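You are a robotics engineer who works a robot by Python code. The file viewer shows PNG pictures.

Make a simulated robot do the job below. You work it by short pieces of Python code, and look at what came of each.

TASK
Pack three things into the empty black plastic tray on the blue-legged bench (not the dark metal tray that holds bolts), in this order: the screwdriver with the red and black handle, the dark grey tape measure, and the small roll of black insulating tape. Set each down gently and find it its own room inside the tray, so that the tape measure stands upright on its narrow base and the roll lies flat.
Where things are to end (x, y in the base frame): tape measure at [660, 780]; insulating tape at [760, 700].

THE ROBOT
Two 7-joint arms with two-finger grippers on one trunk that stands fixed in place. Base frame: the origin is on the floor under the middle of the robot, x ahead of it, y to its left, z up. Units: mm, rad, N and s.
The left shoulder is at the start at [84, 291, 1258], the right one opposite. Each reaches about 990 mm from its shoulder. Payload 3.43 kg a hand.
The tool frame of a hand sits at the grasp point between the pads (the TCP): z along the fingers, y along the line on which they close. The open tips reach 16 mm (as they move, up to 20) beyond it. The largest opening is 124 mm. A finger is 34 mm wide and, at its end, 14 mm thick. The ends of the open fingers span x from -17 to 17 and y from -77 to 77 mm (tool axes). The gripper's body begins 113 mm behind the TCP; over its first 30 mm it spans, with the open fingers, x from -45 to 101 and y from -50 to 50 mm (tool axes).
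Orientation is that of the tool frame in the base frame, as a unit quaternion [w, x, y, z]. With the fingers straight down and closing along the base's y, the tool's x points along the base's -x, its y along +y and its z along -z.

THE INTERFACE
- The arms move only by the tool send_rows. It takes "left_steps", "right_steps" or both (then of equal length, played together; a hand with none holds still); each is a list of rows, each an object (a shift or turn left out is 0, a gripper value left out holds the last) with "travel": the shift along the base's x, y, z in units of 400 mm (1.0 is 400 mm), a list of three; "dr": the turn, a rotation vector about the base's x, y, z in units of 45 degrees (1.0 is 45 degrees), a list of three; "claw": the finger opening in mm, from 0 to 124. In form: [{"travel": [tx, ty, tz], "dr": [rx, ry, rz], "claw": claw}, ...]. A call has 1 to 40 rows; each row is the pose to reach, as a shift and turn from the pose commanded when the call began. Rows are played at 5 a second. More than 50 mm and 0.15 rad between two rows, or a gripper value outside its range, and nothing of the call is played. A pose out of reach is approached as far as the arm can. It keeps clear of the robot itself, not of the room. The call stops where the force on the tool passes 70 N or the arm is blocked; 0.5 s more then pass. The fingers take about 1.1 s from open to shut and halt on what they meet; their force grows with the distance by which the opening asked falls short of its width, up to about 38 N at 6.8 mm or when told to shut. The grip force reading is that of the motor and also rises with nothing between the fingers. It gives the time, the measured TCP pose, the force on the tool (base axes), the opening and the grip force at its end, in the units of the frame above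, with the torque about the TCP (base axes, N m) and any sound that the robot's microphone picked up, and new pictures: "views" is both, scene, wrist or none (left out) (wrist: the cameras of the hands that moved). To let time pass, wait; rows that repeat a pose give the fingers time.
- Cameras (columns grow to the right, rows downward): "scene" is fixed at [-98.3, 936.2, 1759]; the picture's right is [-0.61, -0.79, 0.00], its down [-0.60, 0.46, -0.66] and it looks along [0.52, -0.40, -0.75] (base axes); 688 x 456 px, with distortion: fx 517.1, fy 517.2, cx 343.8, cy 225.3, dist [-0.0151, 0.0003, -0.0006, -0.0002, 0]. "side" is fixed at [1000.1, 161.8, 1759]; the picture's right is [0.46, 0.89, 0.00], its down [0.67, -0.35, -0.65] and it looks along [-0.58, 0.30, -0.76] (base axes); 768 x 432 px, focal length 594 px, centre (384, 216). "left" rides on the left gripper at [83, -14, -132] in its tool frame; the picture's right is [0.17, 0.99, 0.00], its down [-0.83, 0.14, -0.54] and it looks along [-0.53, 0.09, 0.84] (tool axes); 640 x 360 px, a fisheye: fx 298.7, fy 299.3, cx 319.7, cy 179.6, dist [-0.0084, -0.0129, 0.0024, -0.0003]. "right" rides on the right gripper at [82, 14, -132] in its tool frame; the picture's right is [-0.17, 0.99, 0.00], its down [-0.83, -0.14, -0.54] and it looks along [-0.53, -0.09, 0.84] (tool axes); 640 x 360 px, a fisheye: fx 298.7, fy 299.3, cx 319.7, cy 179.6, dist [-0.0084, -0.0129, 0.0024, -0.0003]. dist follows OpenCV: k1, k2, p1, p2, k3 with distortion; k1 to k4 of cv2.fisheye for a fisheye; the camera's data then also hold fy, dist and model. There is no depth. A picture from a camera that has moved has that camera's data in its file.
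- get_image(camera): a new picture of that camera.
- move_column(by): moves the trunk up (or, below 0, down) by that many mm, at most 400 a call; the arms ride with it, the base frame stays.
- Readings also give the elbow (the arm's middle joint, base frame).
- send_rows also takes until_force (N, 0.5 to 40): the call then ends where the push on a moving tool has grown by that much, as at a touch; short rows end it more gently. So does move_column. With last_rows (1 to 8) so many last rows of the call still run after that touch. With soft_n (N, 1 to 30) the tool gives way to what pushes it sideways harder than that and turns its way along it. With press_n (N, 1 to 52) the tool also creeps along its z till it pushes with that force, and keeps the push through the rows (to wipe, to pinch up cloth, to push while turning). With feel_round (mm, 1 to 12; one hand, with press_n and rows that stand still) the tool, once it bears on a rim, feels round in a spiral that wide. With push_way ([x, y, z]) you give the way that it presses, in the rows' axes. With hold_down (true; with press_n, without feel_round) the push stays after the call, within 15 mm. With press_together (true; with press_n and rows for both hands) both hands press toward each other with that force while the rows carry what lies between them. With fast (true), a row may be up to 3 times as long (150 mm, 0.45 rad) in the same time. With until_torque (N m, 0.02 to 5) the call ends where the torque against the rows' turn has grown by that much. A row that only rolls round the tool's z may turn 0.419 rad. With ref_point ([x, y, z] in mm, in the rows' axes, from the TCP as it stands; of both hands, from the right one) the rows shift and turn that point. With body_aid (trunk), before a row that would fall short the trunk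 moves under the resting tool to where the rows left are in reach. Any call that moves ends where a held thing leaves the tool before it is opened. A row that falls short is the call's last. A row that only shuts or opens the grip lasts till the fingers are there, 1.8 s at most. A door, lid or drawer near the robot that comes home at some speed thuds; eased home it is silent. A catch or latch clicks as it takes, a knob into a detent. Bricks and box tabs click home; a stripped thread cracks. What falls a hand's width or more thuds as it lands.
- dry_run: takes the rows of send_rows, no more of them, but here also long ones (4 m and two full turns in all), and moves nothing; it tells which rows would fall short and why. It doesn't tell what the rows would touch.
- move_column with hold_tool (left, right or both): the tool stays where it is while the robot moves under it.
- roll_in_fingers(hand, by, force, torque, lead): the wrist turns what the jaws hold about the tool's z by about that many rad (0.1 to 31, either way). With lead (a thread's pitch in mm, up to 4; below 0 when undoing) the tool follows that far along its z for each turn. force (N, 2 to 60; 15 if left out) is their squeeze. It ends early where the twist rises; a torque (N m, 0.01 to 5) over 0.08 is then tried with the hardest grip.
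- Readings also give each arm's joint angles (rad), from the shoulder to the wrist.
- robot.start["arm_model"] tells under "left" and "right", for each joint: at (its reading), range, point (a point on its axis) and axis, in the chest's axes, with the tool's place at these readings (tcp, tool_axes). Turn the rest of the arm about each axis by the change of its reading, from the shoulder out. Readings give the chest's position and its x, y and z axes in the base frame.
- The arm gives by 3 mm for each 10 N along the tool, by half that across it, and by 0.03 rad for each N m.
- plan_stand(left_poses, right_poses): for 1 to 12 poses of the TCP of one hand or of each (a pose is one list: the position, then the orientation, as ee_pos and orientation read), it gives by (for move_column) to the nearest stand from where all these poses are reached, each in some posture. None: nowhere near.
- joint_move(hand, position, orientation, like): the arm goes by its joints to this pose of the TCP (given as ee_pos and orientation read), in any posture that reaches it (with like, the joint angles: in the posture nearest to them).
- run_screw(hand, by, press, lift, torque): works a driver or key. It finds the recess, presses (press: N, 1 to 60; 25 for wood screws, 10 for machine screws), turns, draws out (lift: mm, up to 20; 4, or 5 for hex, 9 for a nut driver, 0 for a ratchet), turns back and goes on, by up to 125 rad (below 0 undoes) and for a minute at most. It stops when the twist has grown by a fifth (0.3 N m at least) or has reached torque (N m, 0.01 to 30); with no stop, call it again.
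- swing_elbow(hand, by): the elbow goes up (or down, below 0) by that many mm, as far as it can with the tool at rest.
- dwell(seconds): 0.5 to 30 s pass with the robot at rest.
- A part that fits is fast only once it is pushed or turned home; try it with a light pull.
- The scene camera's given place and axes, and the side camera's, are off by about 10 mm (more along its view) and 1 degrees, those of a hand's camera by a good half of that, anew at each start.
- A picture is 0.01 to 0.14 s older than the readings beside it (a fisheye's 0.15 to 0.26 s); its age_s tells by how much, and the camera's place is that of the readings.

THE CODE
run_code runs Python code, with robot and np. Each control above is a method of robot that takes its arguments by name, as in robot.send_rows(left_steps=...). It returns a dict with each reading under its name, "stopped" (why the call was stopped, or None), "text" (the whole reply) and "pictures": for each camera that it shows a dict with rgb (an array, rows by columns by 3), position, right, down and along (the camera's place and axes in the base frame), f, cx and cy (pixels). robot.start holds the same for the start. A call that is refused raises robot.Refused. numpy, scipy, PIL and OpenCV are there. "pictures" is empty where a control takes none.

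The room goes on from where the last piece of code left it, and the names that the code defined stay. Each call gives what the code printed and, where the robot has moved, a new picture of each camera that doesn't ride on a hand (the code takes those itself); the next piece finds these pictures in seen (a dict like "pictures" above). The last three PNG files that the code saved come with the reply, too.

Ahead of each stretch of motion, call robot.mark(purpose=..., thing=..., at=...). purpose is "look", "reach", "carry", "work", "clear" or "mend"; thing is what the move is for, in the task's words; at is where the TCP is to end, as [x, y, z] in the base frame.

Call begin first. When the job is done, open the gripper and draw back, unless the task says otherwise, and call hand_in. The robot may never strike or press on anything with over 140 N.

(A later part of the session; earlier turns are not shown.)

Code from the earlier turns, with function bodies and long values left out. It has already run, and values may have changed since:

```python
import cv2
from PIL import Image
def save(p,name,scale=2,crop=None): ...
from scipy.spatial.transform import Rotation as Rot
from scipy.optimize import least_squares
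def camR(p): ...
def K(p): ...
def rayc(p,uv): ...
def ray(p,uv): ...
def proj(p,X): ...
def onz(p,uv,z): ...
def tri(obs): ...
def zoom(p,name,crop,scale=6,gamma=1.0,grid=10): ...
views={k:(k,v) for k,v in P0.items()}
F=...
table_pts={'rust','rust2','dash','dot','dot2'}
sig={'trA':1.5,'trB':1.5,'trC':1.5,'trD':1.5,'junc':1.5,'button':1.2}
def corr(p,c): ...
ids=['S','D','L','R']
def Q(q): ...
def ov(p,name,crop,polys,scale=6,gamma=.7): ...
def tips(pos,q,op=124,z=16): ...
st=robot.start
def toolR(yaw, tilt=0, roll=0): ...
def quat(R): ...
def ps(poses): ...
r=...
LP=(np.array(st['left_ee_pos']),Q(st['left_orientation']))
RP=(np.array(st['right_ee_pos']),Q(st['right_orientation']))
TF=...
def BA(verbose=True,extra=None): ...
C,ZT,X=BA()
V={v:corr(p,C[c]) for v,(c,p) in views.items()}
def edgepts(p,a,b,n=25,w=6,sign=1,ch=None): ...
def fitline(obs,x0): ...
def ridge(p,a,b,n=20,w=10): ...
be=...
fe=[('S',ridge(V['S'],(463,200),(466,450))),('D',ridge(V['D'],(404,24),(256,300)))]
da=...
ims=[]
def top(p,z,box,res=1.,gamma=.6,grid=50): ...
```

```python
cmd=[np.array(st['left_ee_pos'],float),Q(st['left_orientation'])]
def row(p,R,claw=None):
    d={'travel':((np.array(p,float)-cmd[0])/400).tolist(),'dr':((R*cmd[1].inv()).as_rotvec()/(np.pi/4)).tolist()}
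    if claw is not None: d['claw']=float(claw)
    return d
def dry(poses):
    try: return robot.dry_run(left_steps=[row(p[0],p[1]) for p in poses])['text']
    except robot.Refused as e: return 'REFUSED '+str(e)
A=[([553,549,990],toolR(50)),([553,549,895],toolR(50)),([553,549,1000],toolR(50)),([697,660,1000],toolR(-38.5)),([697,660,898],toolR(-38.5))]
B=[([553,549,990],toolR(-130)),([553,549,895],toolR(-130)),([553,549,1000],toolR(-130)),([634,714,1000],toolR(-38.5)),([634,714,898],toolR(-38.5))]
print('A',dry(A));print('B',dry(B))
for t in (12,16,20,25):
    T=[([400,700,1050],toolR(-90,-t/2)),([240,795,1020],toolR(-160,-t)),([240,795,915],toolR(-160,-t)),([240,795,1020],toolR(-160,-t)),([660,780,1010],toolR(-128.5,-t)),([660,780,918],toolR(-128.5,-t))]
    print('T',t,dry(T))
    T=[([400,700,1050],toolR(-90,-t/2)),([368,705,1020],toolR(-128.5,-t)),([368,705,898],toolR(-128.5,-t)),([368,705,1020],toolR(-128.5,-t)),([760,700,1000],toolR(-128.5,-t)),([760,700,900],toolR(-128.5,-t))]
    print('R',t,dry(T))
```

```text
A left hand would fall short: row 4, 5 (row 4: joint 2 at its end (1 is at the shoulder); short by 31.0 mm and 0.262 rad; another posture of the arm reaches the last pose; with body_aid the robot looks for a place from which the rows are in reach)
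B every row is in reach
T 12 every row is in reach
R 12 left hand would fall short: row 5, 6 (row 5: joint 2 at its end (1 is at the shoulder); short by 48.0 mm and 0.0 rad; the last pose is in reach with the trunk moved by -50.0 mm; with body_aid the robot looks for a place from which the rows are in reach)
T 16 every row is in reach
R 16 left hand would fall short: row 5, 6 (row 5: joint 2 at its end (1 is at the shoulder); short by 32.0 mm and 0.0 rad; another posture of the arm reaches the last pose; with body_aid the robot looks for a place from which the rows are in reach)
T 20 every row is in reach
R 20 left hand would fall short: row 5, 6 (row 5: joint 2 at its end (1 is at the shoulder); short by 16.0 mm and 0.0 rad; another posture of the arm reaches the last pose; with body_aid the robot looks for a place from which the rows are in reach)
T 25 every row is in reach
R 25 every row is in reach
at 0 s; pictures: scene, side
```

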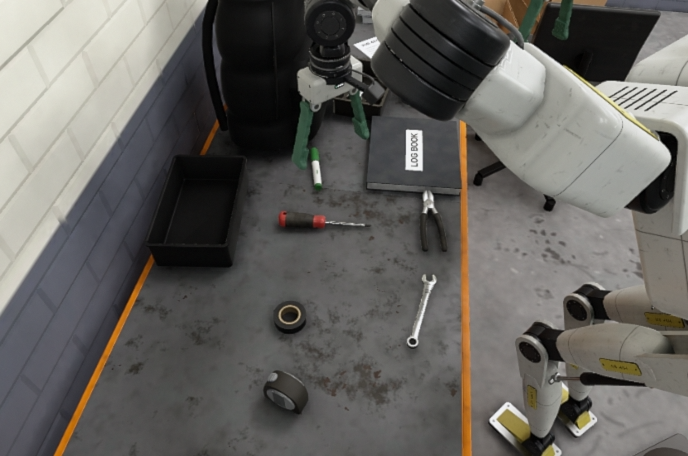

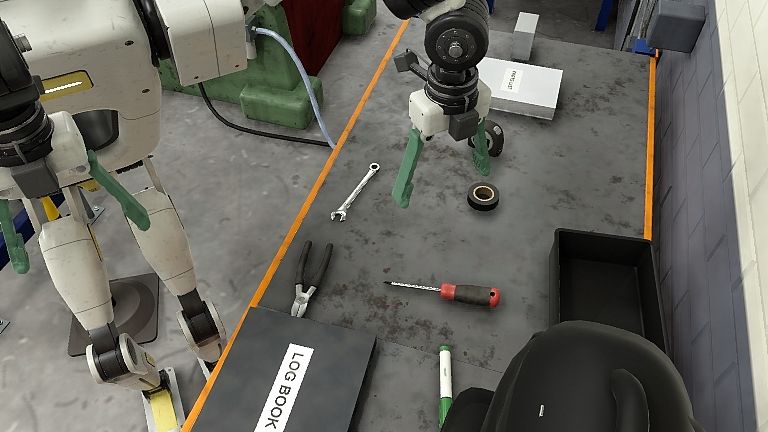

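```python
robot.mark(purpose='reach',thing='screwdriver with the red and black handle',at=[553,549,897])
r=robot.move_column(by=-130,hold_tool='left');print(r['text'])
cmd=[np.array(r['left_ee_pos'],float),Q(r['left_orientation'])]
print('A',dry(A));print('B',dry(B))
for t in (8,12,16,20):
    T=[([400,700,1050],toolR(-90,-t/2)),([240,795,1020],toolR(-160,-t)),([240,795,915],toolR(-160,-t)),([240,795,1020],toolR(-160,-t)),([660,780,1010],toolR(-128.5,-t)),([660,780,918],toolR(-128.5,-t))]
    print('T',t,dry(T))
    T=[([400,700,1050],toolR(-90,-t/2)),([368,705,1020],toolR(-128.5,-t)),([368,705,898],toolR(-128.5,-t)),([368,705,1020],toolR(-128.5,-t)),([760,700,1000],toolR(-128.5,-t)),([760,700,900],toolR(-128.5,-t))]
    print('R',t,dry(T))
```

```text
time: 2.5
left_ee_pos: [490.7, 513.3, 1139.7]
left_orientation: [0.0, -0.001, 1.0, -0.001]
left_contact_force: [0.1, -0.1, -0.5]
left_torque: [-0.03, -0.04, -0.02]
left_opening: 124.0
left_gripper_force: 0.2
left_joint angles: [0.426, 2.468, 0.332, 1.662, -1.468, 0.867, 1.967]
left_elbow: [199.0, 521.0, 1430.6]
right_ee_pos: [431.3, 40.1, 1079.9]
right_orientation: [0.003, 0.002, 1.0, 0.001]
right_contact_force: [0.5, 0.6, 0.5]
right_torque: [0.04, -0.03, -0.01]
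right_opening: 123.8
right_gripper_force: 0.1
right_joint angles: [2.92, -0.03, -1.538, 1.702, -1.463, 0.705, -2.927]
right_elbow: [397.2, -247.7, 1386.4]
trunk travel left (down, up): [-285.0, 306.0]
chest position: [88.3, 0.8, 1147.5]
chest axes: [[0.8056, 0.0, -0.5924], [0.0, 1.0, -0.0001], [0.5924, 0.0001, 0.8056]]
A left hand would fall short: row 4, 5 (row 4: joint 2, 5 at its end (1 is at the shoulder); short by 49.0 mm and 0.401 rad; another posture of the arm reaches the last pose; with body_aid the robot looks for a place from which the rows are in reach)
B every row is in reach
T 8 every row is in reach
R 8 left hand would fall short: row 5, 6 (row 5: joint 2 at its end (1 is at the shoulder); short by 82.0 mm and 0.0 rad; another posture of the arm reaches the last pose; with body_aid the robot looks for a place from which the rows are in reach)
T 12 every row is in reach
R 12 left hand would fall short: row 5, 6 (row 5: joint 2 at its end (1 is at the shoulder); short by 62.0 mm and 0.0 rad; another posture of the arm reaches the last pose; with body_aid the robot looks for a place from which the rows are in reach)
T 16 every row is in reach
R 16 left hand would fall short: row 5, 6 (row 5: joint 2 at its end (1 is at the shoulder); short by 40.0 mm and 0.0 rad; another posture of the arm reaches the last pose; with body_aid the robot looks for a place from which the rows are in reach)
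T 20 every row is in reach
R 20 left hand would fall short: row 5, 6 (row 5: joint 2 at its end (1 is at the shoulder); short by 20.0 mm and 0.0 rad; another posture of the arm reaches the last pose; with body_aid the robot looks for a place from which the rows are in reach)
at 3 s; pictures: scene, side
```

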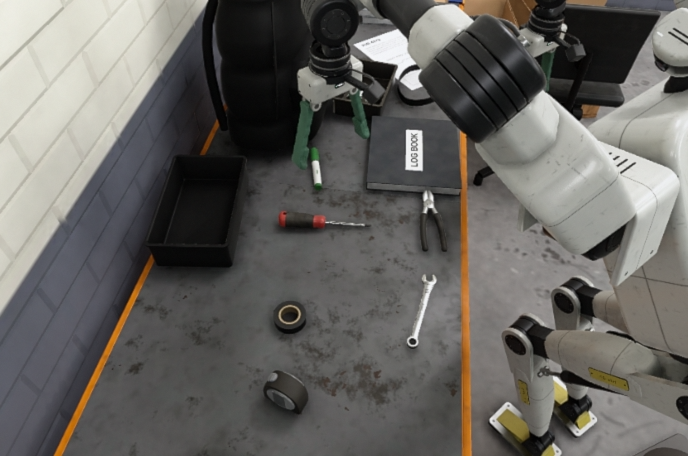

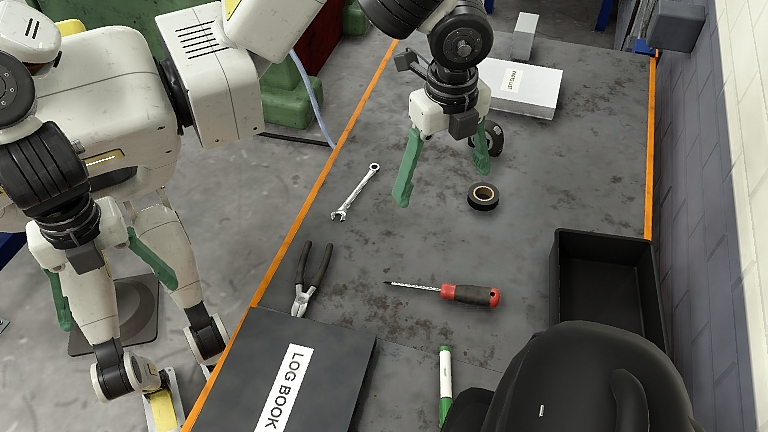

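```python
AM=st['arm_model']['left'];at=np.array(AM['at']);rng=np.array(AM['range']);JP=np.array(AM['point']);JA=np.array(AM['axis']);JA/=np.linalg.norm(JA,axis=1)[:,None]
last=r
def fk(q,rd=None):
    rd=rd or last
    R=np.array(rd['chest axes']).T;t=np.array(rd['chest position'],float);pts=[]
    for i in range(7):
        pts.append(R@JP[i]+t)
        Ri=cv2.Rodrigues(JA[i]*(q[i]-at[i]))[0];t=t+R@(JP[i]-Ri@JP[i]);R=R@Ri
    return R@np.array(AM['tcp'])+t,R@np.array(AM['tool_axes']).T,np.array(pts)
print(fk(last['left_joint angles'])[0])
def ik(p,R,q0,m=0.02):
    Rm=R.as_matrix()
    def res(q):
        a,b,_=fk(q);return np.r_[a-p,500*cv2.Rodrigues(b@Rm.T)[0].ravel(),.05*(q-q0)]
    s=least_squares(res,np.clip(q0,rng[:,0]+m+1e-3,rng[:,1]-m-1e-3),bounds=(rng[:,0]+m,rng[:,1]-m));return s.x,np.linalg.norm(s.fun[:6])
q0=np.array([-.5,2.4,.3,.8,-.9,1,0])
for yaw in (-128.5,-140,-150):
  for t in (12,16,20,24):
    q,e=ik(np.array([760,700,900.]),toolR(yaw,-t),q0)
    R=toolR(yaw,-t);pa=np.array([760,700,900.])-R.apply([0,0,100])
    T=[([400,700,1050],toolR(-90,-t/2)),([368,705,1020],R),([368,705,898],R),([368,705,1000],R),(pa,R),([760,700,900],R)]
    print(yaw,t,q.round(2),round(e,1),dry(T)[:130])
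```

```text
[ 489.83692979  513.70379855 1139.27991887]
-128.5 12 [-0.59  2.55  0.39  0.61 -0.95  0.76 -0.47] 28.2 left hand would fall short: row 5, 6 (row 5: joint 2 at its end (1 is at the shoulder); short by 43.0 mm and 0.0 rad; another post
-128.5 16 [-0.61  2.55  0.49  0.59 -1.01  0.64 -0.51] 14.6 left hand would fall short: row 5, 6 (row 5: joint 2 at its end (1 is at the shoulder); short by 17.0 mm and 0.0 rad; another post
-128.5 20 [-0.64  2.55  0.59  0.57 -1.05  0.53 -0.55] 0.8 every row is in reach
-128.5 24 [-0.56  2.48  0.6   0.77 -1.    0.36 -0.46] 0.0 every row is in reach
-140 12 [-0.59  2.55  0.32  0.61 -0.85  0.83 -0.59] 20.2 left hand would fall short: row 5, 6 (row 5: joint 2 at its end (1 is at the shoulder); short by 32.0 mm and 0.0 rad; another post
-140 16 [-0.6   2.55  0.4   0.6  -0.89  0.74 -0.62] 4.6 every row is in reach
-140 20 [-0.58  2.48  0.57  0.68 -0.97  0.52 -0.69] 0.0 every row is in reach
-140 24 [-0.46  2.45  0.41  0.91 -0.8   0.43 -0.5 ] 0.0 every row is in reach
-150 12 [-0.59  2.55  0.26  0.61 -0.74  0.9  -0.68] 14.3 left hand would fall short: row 5, 6 (row 5: joint 2 at its end (1 is at the shoulder); short by 22.0 mm and 0.0 rad; another post
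-150 16 [-0.6   2.53  0.38  0.59 -0.82  0.79 -0.76] 0.0 every row is in reach
-150 20 [-0.5   2.47  0.39  0.8  -0.76  0.6  -0.69] 0.0 every row is in reach
-150 24 [-0.41  2.44  0.29  0.97 -0.63  0.49 -0.57] 0.0 every row is in reach
at 3 s; pictures: scene, side
```

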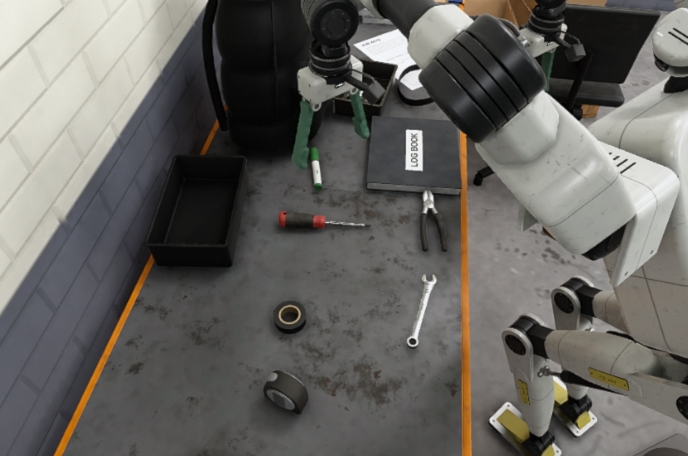

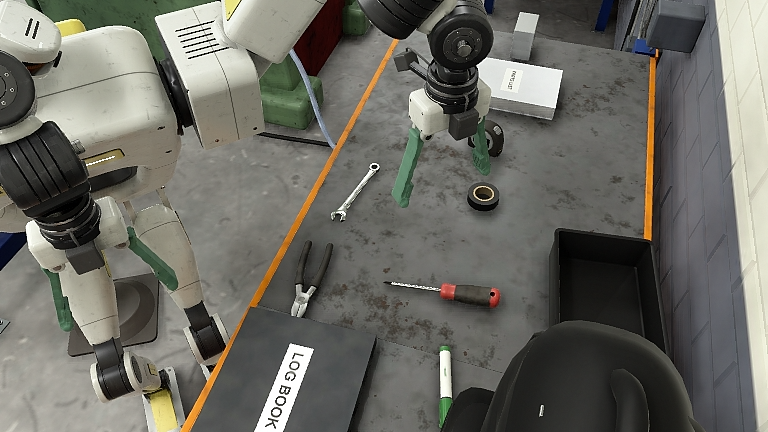

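```python
from scipy.spatial.transform import Slerp
def path(wps,claw=None,vmax=42,wmax=.14,blend=40,acc=14,claw_span=(0,1)):
    # wps: list of (pos,R); corners rounded; eased speed
    Ps=[cmd[0]]+[np.array(w[0],float) for w in wps];Rs=[cmd[1]]+[w[1] for w in wps]
    k=vmax/wmax
    L=[max(np.linalg.norm(Ps[i+1]-Ps[i]),k*(Rs[i+1]*Rs[i].inv()).magnitude(),1e-3) for i in range(len(wps))]
    S=np.r_[0,np.cumsum(L)];sl=Slerp(S,Rot.concatenate(Rs));Ps=np.array(Ps)
    def lin(s):
        s=min(max(s,0),S[-1]);return np.array([np.interp(s,S,Ps[:,j]) for j in range(3)]),sl(s)
    def ev(s):
        for i in range(1,len(S)-1):
            b=min(blend,L[i-1]/2,L[i]/2)
            if abs(s-S[i])<b:
                t=(s-S[i]+b)/(2*b);p1,r1=lin(S[i]-b+t*b);p2,r2=lin(S[i]+t*b)
                return p1+(p2-p1)*t,Rot.from_rotvec((r2*r1.inv()).as_rotvec()*t)*r1
        return lin(s)
    for n in range(1,200):
        v=np.array([min(vmax,acc*(i+.7),acc*(n-i-.5)) for i in range(n)])
        if v.sum()>=S[-1]: break
    ss=np.cumsum(v)/v.sum()*S[-1];out=[];c0=last['left_opening']
    for i,s in enumerate(ss):
        p,R=ev(s);c=None
        if claw is not None:
            f=np.clip(((i+1)/n-claw_span[0])/(claw_span[1]-claw_span[0]),0,1)
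            c=float(np.clip(c0+(claw-c0)*f,0,124)) if f>0 else None
        out.append((p,R,c))
    return out
def show(r):
    print({k:r[k] for k in ['stopped','time','left_ee_pos','left_contact_force','left_torque','left_opening','left_gripper_force','left_joint angles','left_elbow']})
    for l in r['text'].split('\n'):
        if not l.startswith(('left_','right_','time','chest','trunk')): print('  >',l)
def play(ps_,**kw):
    global last,cmd
    r=robot.send_rows(left_steps=[row(*p) for p in ps_],**kw);last=r
    cmd=[np.array(ps_[-1][0],float),ps_[-1][1]] if not r['stopped'] else [np.array(r['left_ee_pos'],float),Q(r['left_orientation'])]
    show(r);print('  err',(np.array(r['left_ee_pos'])-ps_[-1][0]).round(1),np.degrees((Q(r['left_orientation'])*ps_[-1][1].inv()).as_rotvec()).round(2))
    return r
robot.mark(purpose='reach',thing='screwdriver with the red and black handle',at=[554,550,899])
pp=path([([554,550,975],toolR(-129.5))],claw=62);print(len(pp),dry(pp))
r=play(pp)
def snap(name):
    r=robot.get_image(camera='left');views[name]=('L',r['pictures']['left']);return corr(r['pictures']['left'],C['L'])
p=snap('L1')
ov(p,'a.png',(0,0,640,360),[X[n] for n in X],2)
zoom(p,'b.png',(160,0,480,300),4,.7)
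print({n:proj(p,X[n]).round(1).tolist() for n in X})
```

```text
19 every row is in reach
{'stopped': None, 'time': 6.7, 'left_ee_pos': [554.2, 548.2, 973.3], 'left_contact_force': [0.4, 0.1, -0.7], 'left_torque': [0.0, 0.0, 0.01], 'left_opening': 61.6, 'left_gripper_force': 0.0, 'left_joint angles': [0.134, 2.386, 0.223, 1.667, -1.054, 0.649, -0.115], 'left_elbow': [268.0, 550.3, 1371.2]}
  > left joints allow a turn about the tool's z of: [2.967, -3.142]
  err [ 0.2 -1.8 -1.7] [-0.15  0.05 -0.19]
{'rust': [261.4, 240.7], 'rust2': [437.6, 123.1], 'dash': [164.2, 117.5], 'dot': [213.5, 255.0], 'dot2': [125.6, 243.3], 'tip': [289.6, 248.0], 'hole': [324.9, 70.3], 'junc': [301.8, 168.7], 'roll': [61.9, 93.2], 'logo': [477.8, 168.7], 'lab1': [408.7, 312.4], 'lab2': [396.1, 327.0], 'lab3': [494.2, 310.9], 'lab4': [478.8, 325.6], 'ring': [91.8, 250.0], 'button': [-26.1, 102.6], 'trA': [121.2, -81.9], 'trB': [188.8, -235.6], 'trC': [565.1, -9.1], 'trD': [560.1, -168.0]}
at 7 s; pictures: scene, side, a.png, b.png
```

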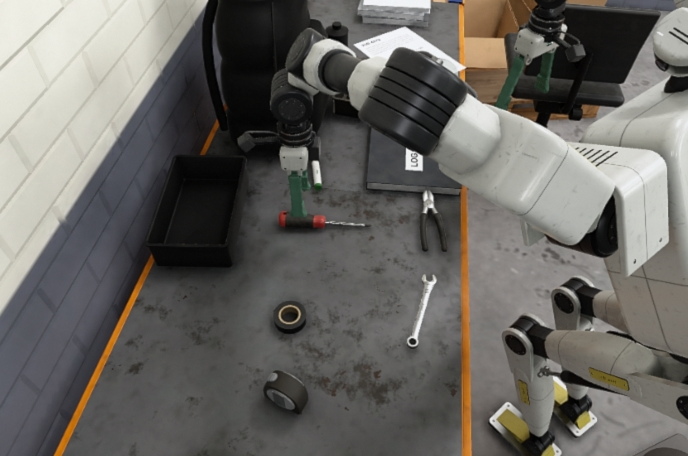

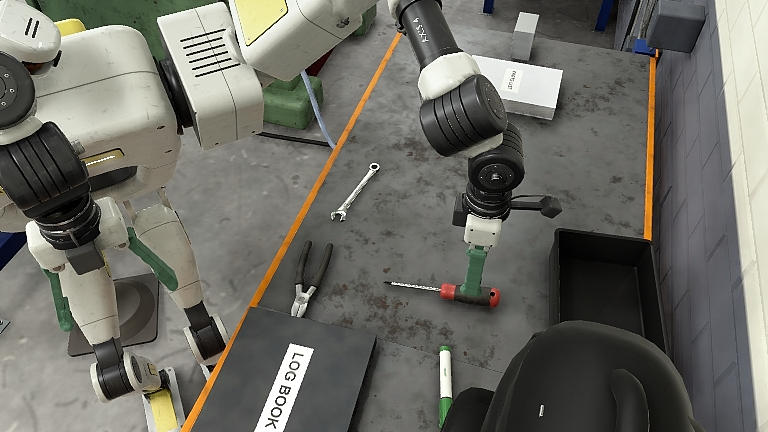

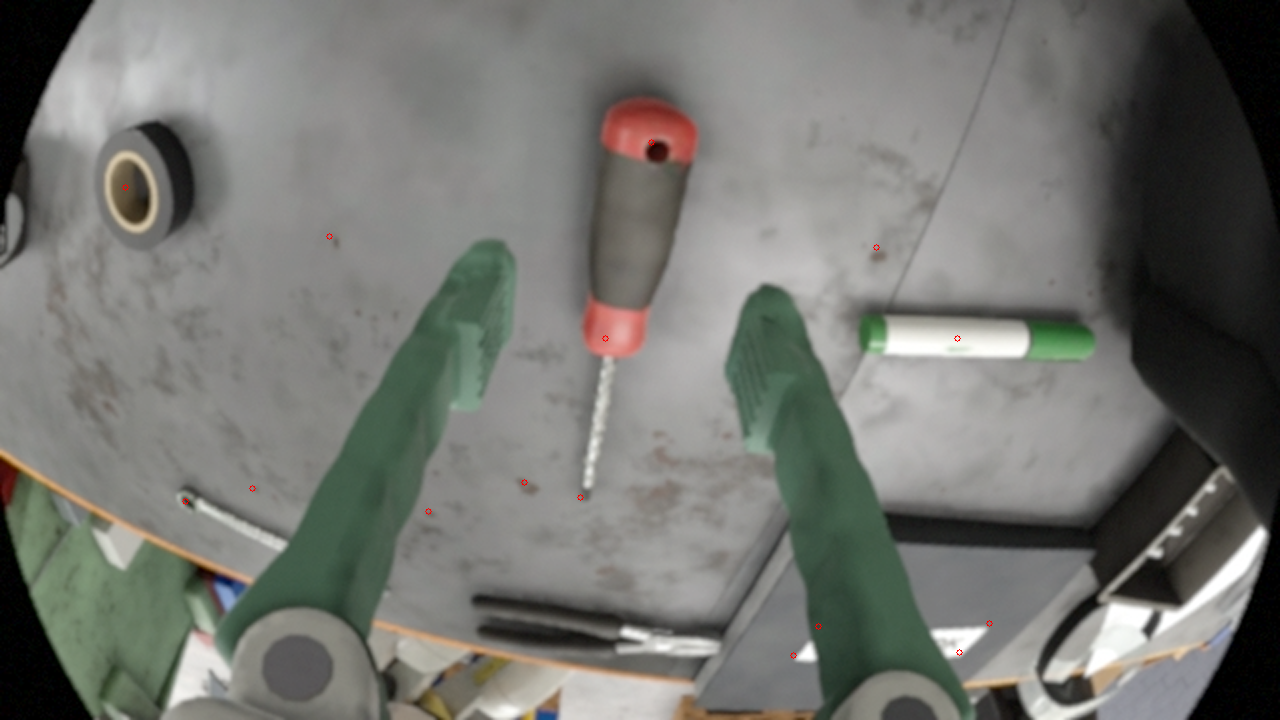

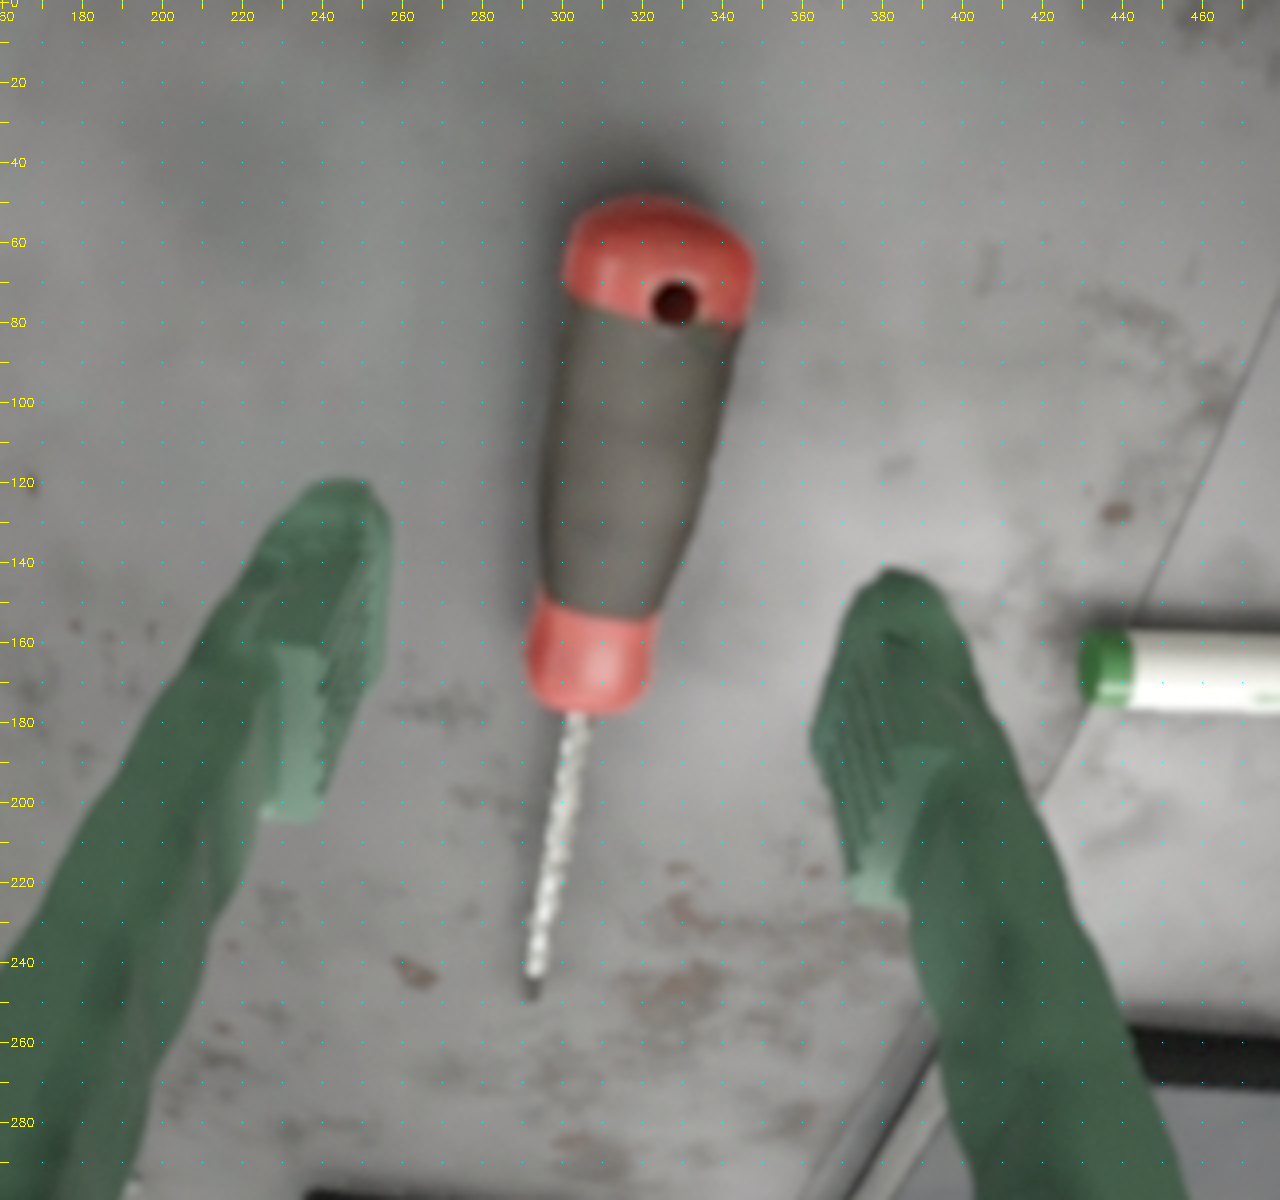

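```python
for n,uv in dict(rust=(263.5,243),rust2=(438.5,127.7),dash=(167.3,120.7),dot=(215.3,256.6),tip=(292.3,249.5),hole=(328.2,75.2),roll=(65.3,95.3),logo=(478.7,173.8),lab2=(397.5,329.5),lab3=(494,313),lab4=(479,328),ring=(92.8,249.8)).items(): F[n]['L1']=uv
C,ZT,X=BA()
V={v:corr(p,C[c]) for v,(c,p) in views.items()}
p=V['L1']
for a,b in [((300,66),(348,72)),((297,100),(340,106)),((294,128),(332,134)),((291,163),(323,167))]:
    a=onz(p,a,ZT+15);b=onz(p,b,ZT+15);print(((a+b)/2).round(1),np.linalg.norm(a-b).round(1))
print(onz(p,(327,48.5),ZT+17))
```

```text
cost 22.75161649004298 table 876.4654251814526 2.7368932553233325 G [[  13.7   70.     8.4]
 [  17.3   37.9 -104.1]]
S [1.5 5.2 9.1] [ 0.44 -0.05  0.89]
D [-1.3  5.5  2.6] [-0.45  0.46 -0.19]
L [6.2 0.3 4.2] [0.26 0.11 0.69]
R [  0.5   3.6 -15.2] [0.45 0.13 0.21]
rust [433.  449.8 876.5] [0.6 0.6 2.7] {'S': [-0.1, 0.2], 'D': [0.1, 0.0], 'L': [-0.1, 0.2], 'R': [-0.2, -0.3], 'L1': [-0.1, -0.1]}
rust2 [640.9 486.3 876.5] [0.6 0.6 2.7] {'S': [-0.0, -0.2], 'D': [-0.3, -0.0], 'L': [0.2, -0.2], 'L1': [0.6, -0.4]}
dash [438.9 610.3 876.4] [0.7 0.6 2.7] {'S': [0.3, -0.3], 'D': [0.0, -0.1], 'L': [0.1, 0.1], 'L1': [-0.4, -0.1]}
dot [366.  457.2 876.5] [1.  0.8 2.7] {'S': [-0.1, 0.1], 'D': [-0.1, 0.0], 'L1': [0.1, -0.0]}
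dot2 [257.3 526.1 876.5] [1.2 1.1 2.8] {'S': [-0.1, 0.0], 'D': [-0.1, -0.0]}
tip [457.7 431.1 882.1] [0.6 0.6 2.8] {'S': [0.2, -0.1], 'D': [0.2, 0.1], 'L': [0.1, 0.2], 'R': [-0.2, -0.2], 'L1': [-0.8, 0.5]}
hole [580.9 575.6 907.7] [0.5 0.5 2.8] {'S': [0.2, -0.0], 'D': [-0.0, 0.1], 'L': [-0.1, -0.2], 'R': [0.1, 0.5], 'L1': [-0.5, -0.2]}
junc [521.8 509.6 887.8] [1.5 1.5 3.8] {'S': [-0.1, 0.1], 'D': [-0.3, 0.1], 'L': [0.1, -0.3], 'R': [0.2, 0.6]}
roll [367.8 702.1 894.2] [0.9 0.8 2.8] {'S': [0.2, 0.1], 'D': [0.0, 0.1], 'L': [-0.1, 0.1], 'L1': [-0.6, -0.1]}
logo [660.3 435.  893.1] [0.7 0.7 2.8] {'S': [-0.0, 0.1], 'D': [-0.3, -0.2], 'L': [-0.1, 0.1], 'L1': [0.4, -0.9]}
lab1 [533.  267.5 903.7] [0.8 0.7 2.8] {'S': [-0.0, -0.1], 'D': [-0.3, -0.0], 'L': [0.2, 0.3], 'R': [0.1, -0.2]}
lab2 [505.6 237.4 903.1] [0.8 0.7 2.7] {'S': [-0.1, 0.2], 'D': [0.1, 0.1], 'L': [-0.4, -0.2], 'R': [0.1, 0.3], 'L1': [-0.5, -0.4]}
lab3 [646.4 165.5 903.8] [1.2 1.  2.9] {'S': [-0.1, -0.1], 'L': [0.1, -0.2], 'R': [-0.0, -0.1], 'L1': [0.7, 0.4]}
lab4 [617.3 134.6 903.9] [1.2 1.  2.9] {'S': [0.2, 0.1], 'L': [0.1, -0.2], 'R': [0.1, 0.3], 'L1': [0.2, -0.0]}
ring [189.4 549.  885.4] [1.3 1.2 3. ] {'S': [-0.1, 0.2], 'D': [0.2, -0.0], 'L1': [0.6, 0.8]}
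button [261.  801.1 938. ] [2.1 1.9 3.9] {'S': [-0.1, -0.0], 'D': [-0.1, -0.0]}
trA [540.1 731.9 951.4] [1.7 1.9 3.7] {'S': [-0.3, -0.1], 'D': [-0.1, -0.1], 'L': [-0.1, -0.1]}
trB [638.4 861.7 948.8] [2.1 2.3 3.8] {'S': [-0.7, 0.3], 'D': [-0.6, -0.4], 'L': [-0.7, 0.4]}
trC [740.3 574.6 957.5] [4.1 2.1 4.9] {'S': [-0.7, 0.0], 'L': [-0.8, 1.0], 'R': [-0.0, -2.1]}
trD [847.6 700.8 950.9] [4.8 2.7 5. ] {'S': [0.2, 0.2], 'L': [0.1, -0.1], 'R': [0.0, 0.5]}
[('S', [-0.4, 0.1]), ('S', [0.2, 0.0]), ('D', [0.7, -0.5]), ('D', [1.8, -0.7]), ('D', [-0.4, 0.8]), ('D', [0.3, 1.7]), ('S', [-0.8, -0.2]), ('L', [1.4, 0.2]), ('L', [1.0, 1.7]), ('R', [1.4, 0.4]), ('R', [-0.8, -1.1]), ('L', [0.2, 0.1]), ('L', [0.3, -1.3]), ('R', [-0.1, 0.2]), ('R', [0.1, -0.1])]
[579.3 577.4 891.5] 34.1
[563.2 557.  891.5] 31.9
[548.3 539.5 891.5] 29.5
[528.8 516.  891.5] 26.3
[588.45079028 589.53180017 893.46542518]
at 7 s; pictures: none, as the robot has not moved
```

```python
g=np.array([552.5,544.5,900]);Rg=toolR(-129.6)
robot.mark(purpose='reach',thing='screwdriver with the red and black handle',at=g.tolist())
pp=path([(g,Rg)],claw=52,vmax=25,acc=8)
r=play(pp)
if not r['stopped'] and abs(r['left_contact_force'][2])<3:
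    r=play([(g,Rg,0)])
p=snap('L2');save(p,'a.png')
```

```text
{'stopped': None, 'time': 8.4, 'left_ee_pos': [552.2, 542.4, 899.4], 'left_contact_force': [-0.9, 0.9, 4.4], 'left_torque': [0.1, 0.12, 0.03], 'left_opening': 51.8, 'left_gripper_force': 0.1, 'left_joint angles': [0.014, 2.325, 0.241, 1.723, -0.958, 0.511, -0.045], 'left_elbow': [286.2, 566.7, 1336.4]}
  > left joints allow a turn about the tool's z of: [3.142, -3.142]
  err [-0.3 -2.1 -0.6] [-0.15  0.05 -0.09]
at 8 s; pictures: scene, side, a.png
```

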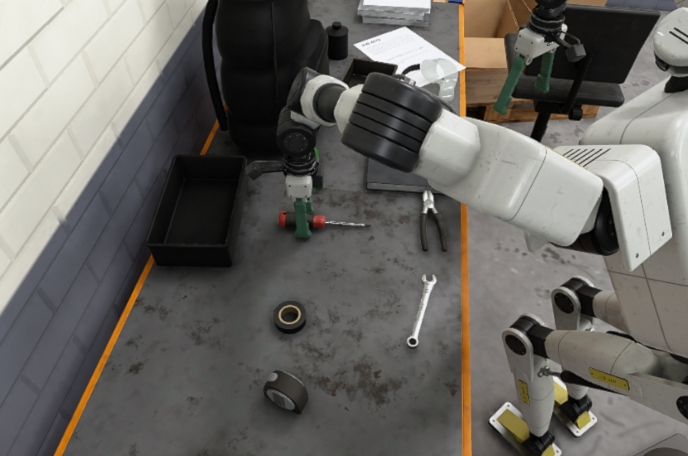

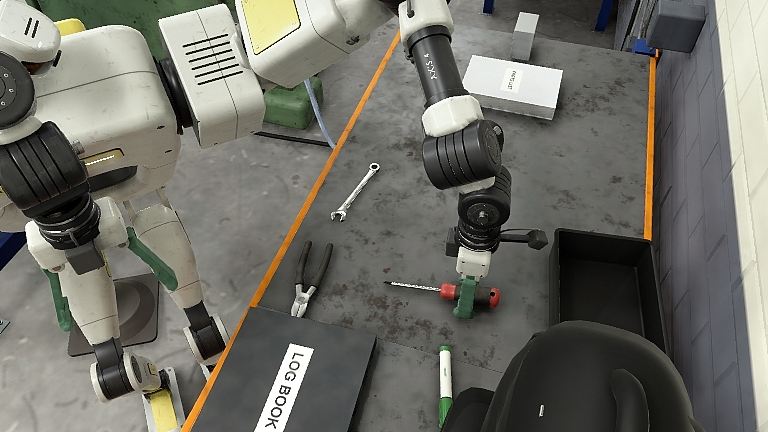

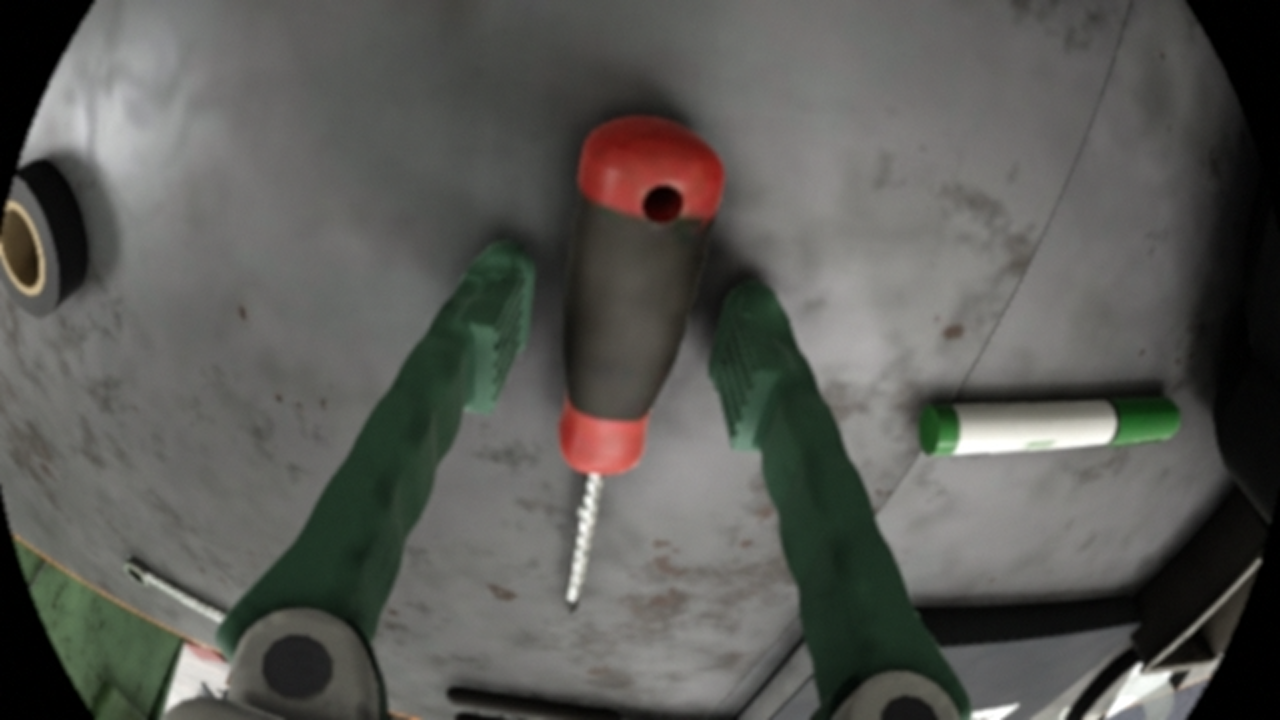

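```python
for n,uv in dict(rust=(250.3,296),rust2=(476.3,165.3),dash=(120.7,156.2),tip=(285.8,305.5),hole=(331.3,101.7),roll=(10.5,123.5),logo=(520.3,221.5),ring=(67,285)).items(): F[n]['L2']=uv
ex=lambda C,zt,X:[(zt-879.9)/.5]
C,ZT,X=BA(extra=ex)
V={v:corr(p,C[c]) for v,(c,p) in views.items()}
cmd[0]=cmd[0]+[0,-1.9,-1.7]
g=np.array([552.5,543.6,902])
r=play([(g,Rg,44),(g,Rg,0)])
p=snap('L3');save(p,'a.png')
```

```text
cost 29.297084001405516 table 879.8094983526116 0.4929066623276725 G [[  13.2   70.1    6.5]
 [  15.    39.1 -105.7]]
S [1.5 4.8 9.5] [ 0.35 -0.04  0.85]
D [-2.4  4.3  1.8] [-0.48  0.39 -0.17]
L [5.7 1.9 2.4] [0.27 0.06 0.69]
R [  1.    5.3 -17.5] [0.45 0.14 0.18]
rust [433.4 450.  879.9] [0.6 0.5 0.6] {'S': [-0.0, 0.2], 'D': [0.1, -0.0], 'L': [-0.0, 0.1], 'R': [-0.1, -0.3], 'L1': [0.1, 0.0], 'L2': [0.4, -0.3]}
rust2 [640.9 486.4 879.8] [0.5 0.6 0.6] {'S': [-0.1, -0.2], 'D': [-0.3, -0.1], 'L': [0.3, -0.2], 'L1': [1.3, -0.5], 'L2': [-0.3, 0.3]}
dash [439.3 610.  879.7] [0.6 0.5 0.6] {'S': [0.3, -0.4], 'D': [-0.1, -0.2], 'L': [0.1, 0.1], 'L1': [-0.4, -0.1], 'L2': [0.1, -0.1]}
dot [366.5 457.4 879.8] [0.9 0.8 0.6] {'S': [-0.1, 0.0], 'D': [-0.0, -0.1], 'L1': [0.1, 0.1]}
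dot2 [258.1 526.3 879.8] [1.1 1.1 0.6] {'S': [-0.0, -0.0], 'D': [-0.0, -0.1]}
tip [458.2 431.1 885.4] [0.5 0.5 0.9] {'S': [0.2, -0.2], 'D': [0.1, 0.2], 'L': [0.0, 0.3], 'R': [-0.3, -0.1], 'L1': [-0.2, 0.7], 'L2': [-1.1, -0.4]}
hole [581.2 575.3 910.8] [0.5 0.4 1. ] {'S': [0.1, -0.1], 'D': [0.0, 0.3], 'L': [-0.1, -0.0], 'R': [-0.0, 0.5], 'L1': [0.7, -0.6], 'L2': [-1.2, 0.3]}
junc [522.1 509.5 891. ] [1.5 1.4 2.8] {'S': [-0.1, 0.0], 'D': [-0.3, 0.1], 'L': [0.2, -0.3], 'R': [0.1, 0.6]}
roll [368.2 701.6 897.4] [0.8 0.8 1. ] {'S': [0.3, 0.0], 'D': [-0.1, 0.2], 'L': [0.0, 0.1], 'L1': [-0.8, -0.3], 'L2': [0.0, -0.0]}
logo [660.4 435.  896.6] [0.6 0.7 0.9] {'S': [-0.0, -0.0], 'D': [-0.3, -0.3], 'L': [-0.2, 0.3], 'L1': [1.3, -0.6], 'L2': [-1.2, -0.4]}
lab1 [533.3 267.8 906.8] [0.8 0.6 1. ] {'S': [-0.0, -0.1], 'D': [-0.3, 0.0], 'L': [0.2, 0.2], 'R': [0.1, -0.2]}
lab2 [505.9 237.8 906.2] [0.8 0.7 1. ] {'S': [-0.1, 0.3], 'D': [0.1, 0.1], 'L': [-0.5, -0.3], 'R': [0.1, 0.3], 'L1': [-0.2, -0.4]}
lab3 [646.6 165.9 906.7] [1.2 1.  1.3] {'S': [-0.1, -0.1], 'L': [-0.0, -0.2], 'R': [-0.0, -0.2], 'L1': [1.0, 0.2]}
lab4 [617.5 135.1 906.7] [1.2 1.  1.3] {'S': [0.2, 0.1], 'L': [-0.0, -0.2], 'R': [0.1, 0.2], 'L1': [0.5, -0.1]}
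ring [190.2 549.5 888.2] [1.2 1.1 1.2] {'S': [-0.1, 0.4], 'D': [0.4, 0.0], 'L1': [0.3, 0.5], 'L2': [0.7, 1.0]}
button [261.6 800.7 941.2] [2.1 1.9 2.8] {'S': [-0.1, -0.0], 'D': [-0.1, -0.0]}
trA [540.3 731.4 954.5] [1.7 1.9 2.7] {'S': [-0.3, -0.1], 'D': [-0.2, -0.0], 'L': [-0.1, -0.1]}
trB [638.4 861.  952. ] [2.  2.3 2.7] {'S': [-0.9, 0.3], 'D': [-0.7, -0.4], 'L': [-0.7, 0.4]}
trC [740.1 574.3 960.7] [4.1 2.  4. ] {'S': [-0.7, 0.1], 'L': [-0.8, 1.1], 'R': [0.0, -2.2]}
trD [847.2 700.3 954.2] [4.8 2.6 4.1] {'S': [0.1, 0.3], 'L': [0.1, -0.0], 'R': [0.1, 0.4]}
[('S', [-0.5, 0.3]), ('S', [0.1, 0.1]), ('D', [0.5, -0.4]), ('D', [1.7, -0.6]), ('D', [-0.7, 0.7]), ('D', [-0.2, 1.6]), ('S', [-0.8, -0.3]), ('L', [2.1, -0.1]), ('L', [1.1, 1.3]), ('R', [1.4, 0.1]), ('R', [-2.0, -1.4]), ('L', [0.3, 0.0]), ('L', [0.6, -1.6]), ('R', [-0.2, 0.3]), ('R', [0.1, -0.1])]
{'stopped': None, 'time': 9.4, 'left_ee_pos': [552.4, 545.1, 901.9], 'left_contact_force': [0.1, 0.0, -0.3], 'left_torque': [-0.04, 0.0, 0.03], 'left_opening': 31.4, 'left_gripper_force': 38.0, 'left_joint angles': [0.017, 2.328, 0.241, 1.721, -0.962, 0.513, -0.045], 'left_elbow': [287.1, 561.5, 1337.4]}
  > left joints allow a turn about the tool's z of: [3.142, -3.142]
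  err [-0.1  1.5 -0.1] [ 0.    0.   -0.09]
at 9 s; pictures: scene, side, a.png
```

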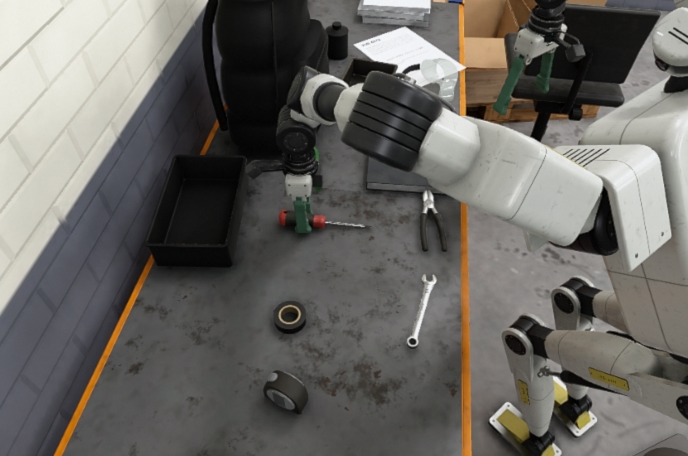

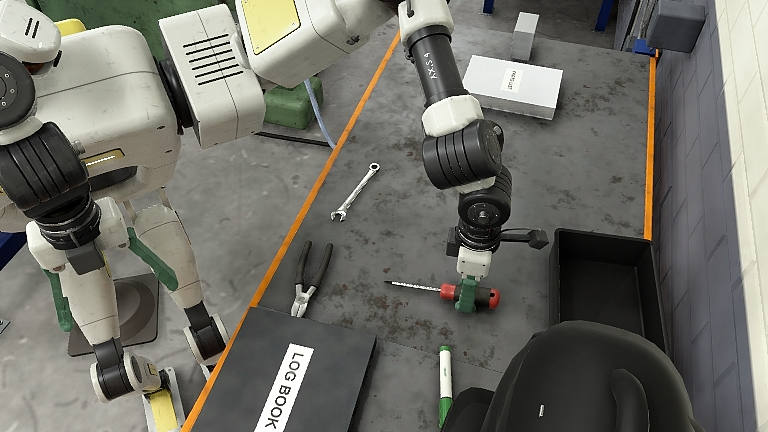

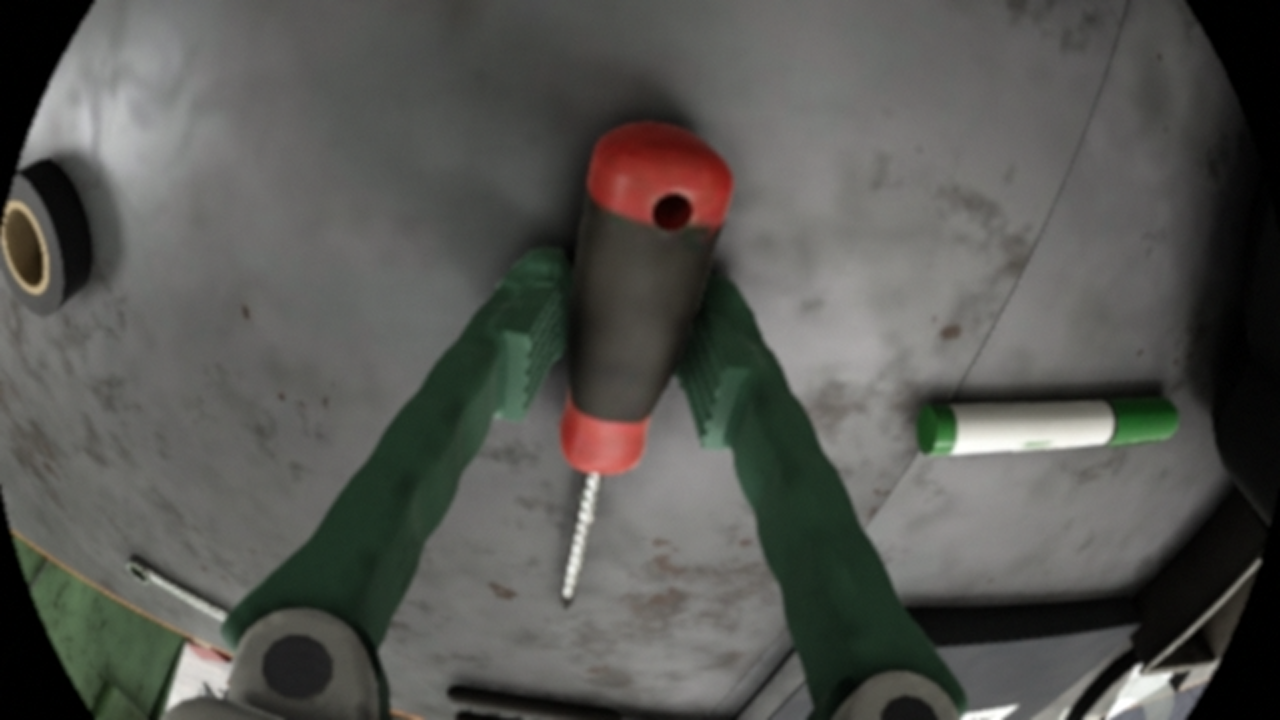

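```python
V={v:corr(p,C[c]) for v,(c,p) in views.items()}
tp=np.array(last['left_ee_pos']);tR=Q(last['left_orientation'])
sd_tip=tR.inv().apply(onz(V['L3'],(283,304),885.4)-tp);sd_end=tR.inv().apply(onz(V['L3'],(335,62),898)-tp)
print(sd_tip,sd_end,tR.inv().apply(onz(V['L2'],(285.8,305.5),885.4)-tp),tR.inv().apply(X['tip']-tp))
# edges: (view, a, b, side, level)  side: 0:+u 1:-u 2:+v 3:-v ; level: 0 rim outer, 1 base outer, 2 floor inner
E=[('S',(180,154.5),(238,155.3),0,0),('S',(170,163),(148,236),2,0),('S',(160,265.5),(228,266.3),1,1),
('D',(563,227.7),(640,238.5),1,0),('D',(653,248),(668,335),2,0),
('L',(335,220),(415,164),3,1),('L',(336,262),(376,294),0,0),('L',(390,295),(420,280),2,0),('L',(472,248),(503,230),2,0),('L',(479,165),(505,214),1,0),('D',(548.3,258),(548.3,322),3,1)]
EP=[(v,edgepts(V[v],a,b,n=10,w=2,sign=0),s,l) for v,a,b,s,l in E]
def fit_tray(EP,x0):
    def res(x):
        u=np.array([np.cos(x[2]),np.sin(x[2]),0]);w=np.array([-u[1],u[0],0]);out=[]
        for v,pts,s,l in EP:
            hl,hw,z=[(x[3],x[4],x[5]),(x[3]-x[6],x[4]-x[6],ZT)][l]
            P=np.array([x[0],x[1],z])+[u*hl,-u*hl,w*hw,-w*hw][s];d=w if s<2 else u
            m=np.cross(d,P-V[v]['position']);m/=np.linalg.norm(m)
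            out+=[V[v]['f']*ray(V[v],q)@m for q in pts]
        return np.array(out)
    s=least_squares(res,x0,loss='soft_l1',f_scale=.5);print(s.x.round(2),np.degrees(s.x[2]),s.fun.reshape(len(EP),-1).mean(1).round(1));return s.x
TR=fit_tray(EP,[691,717,-.67,130,82,955,5])
def tw(u,v,z):
    c,s=np.cos(TR[2]),np.sin(TR[2]);return np.array([TR[0]+c*u-s*v,TR[1]+s*u+c*v,z])
def wt(p):
    c,s=np.cos(TR[2]),np.sin(TR[2]);d=np.array(p[:2])-TR[:2];return np.array([c*d[0]+s*d[1],-s*d[0]+c*d[1]]).round(1)
def rect(a,b,z): return np.array([tw(a,b,z),tw(-a,b,z),tw(-a,-b,z),tw(a,-b,z)])
print('targets',wt([660,780]),wt([760,700]))
print('floor corners',wt(onz(V['S'],(184,178.5),ZT+3)),wt(onz(V['S'],(164.5,242),ZT+3)),wt(onz(V['D'],(635,266.5),ZT+3)),wt(onz(V['L'],(378,268),ZT+3)))
print('rim inner',wt(onz(V['D'],(558.5,230.5),TR[5])),wt(onz(V['D'],(649,243),TR[5])),wt(onz(V['D'],(560,320),TR[5])))
pl=[rect(TR[3],TR[4],TR[5]),(rect(TR[3]-TR[6],TR[4]-TR[6],ZT),(0,255,0))]
ov(V['S'],'a.png',(130,140,270,280),pl,6,.5);ov(V['D'],'b.png',(530,210,690,370),pl,5,.5);ov(V['L'],'c.png',(310,120,530,310),pl,5,.5)
```

```text
[-148.9168104    -0.37019994   16.5       ] [57.17318638  3.64244653  3.9       ] [-148.37234668    1.31235421   16.5       ] [-147.93424792    0.32669189   16.47249831]
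[ 6.9178e+02  7.1679e+02 -6.5000e-01  1.3109e+02  8.2910e+01  9.5593e+02
  4.6000e+00] -37.34497423924615 [-0.3 -1.  -0.  -0.4 -0.3  0.3  0.   0.   0.4  0.2 -0.3]
targets [-63.6  31. ] [64.4 28. ]
floor corners [129.6  73.7] [-65.5  74.7] [-124.3   75.2] [131.5  76.9]
rim inner [-122.9  -76.1] [-120.3   76.1] [ 60.3 -77. ]
at 9 s; pictures: a.png, b.png, c.png
```

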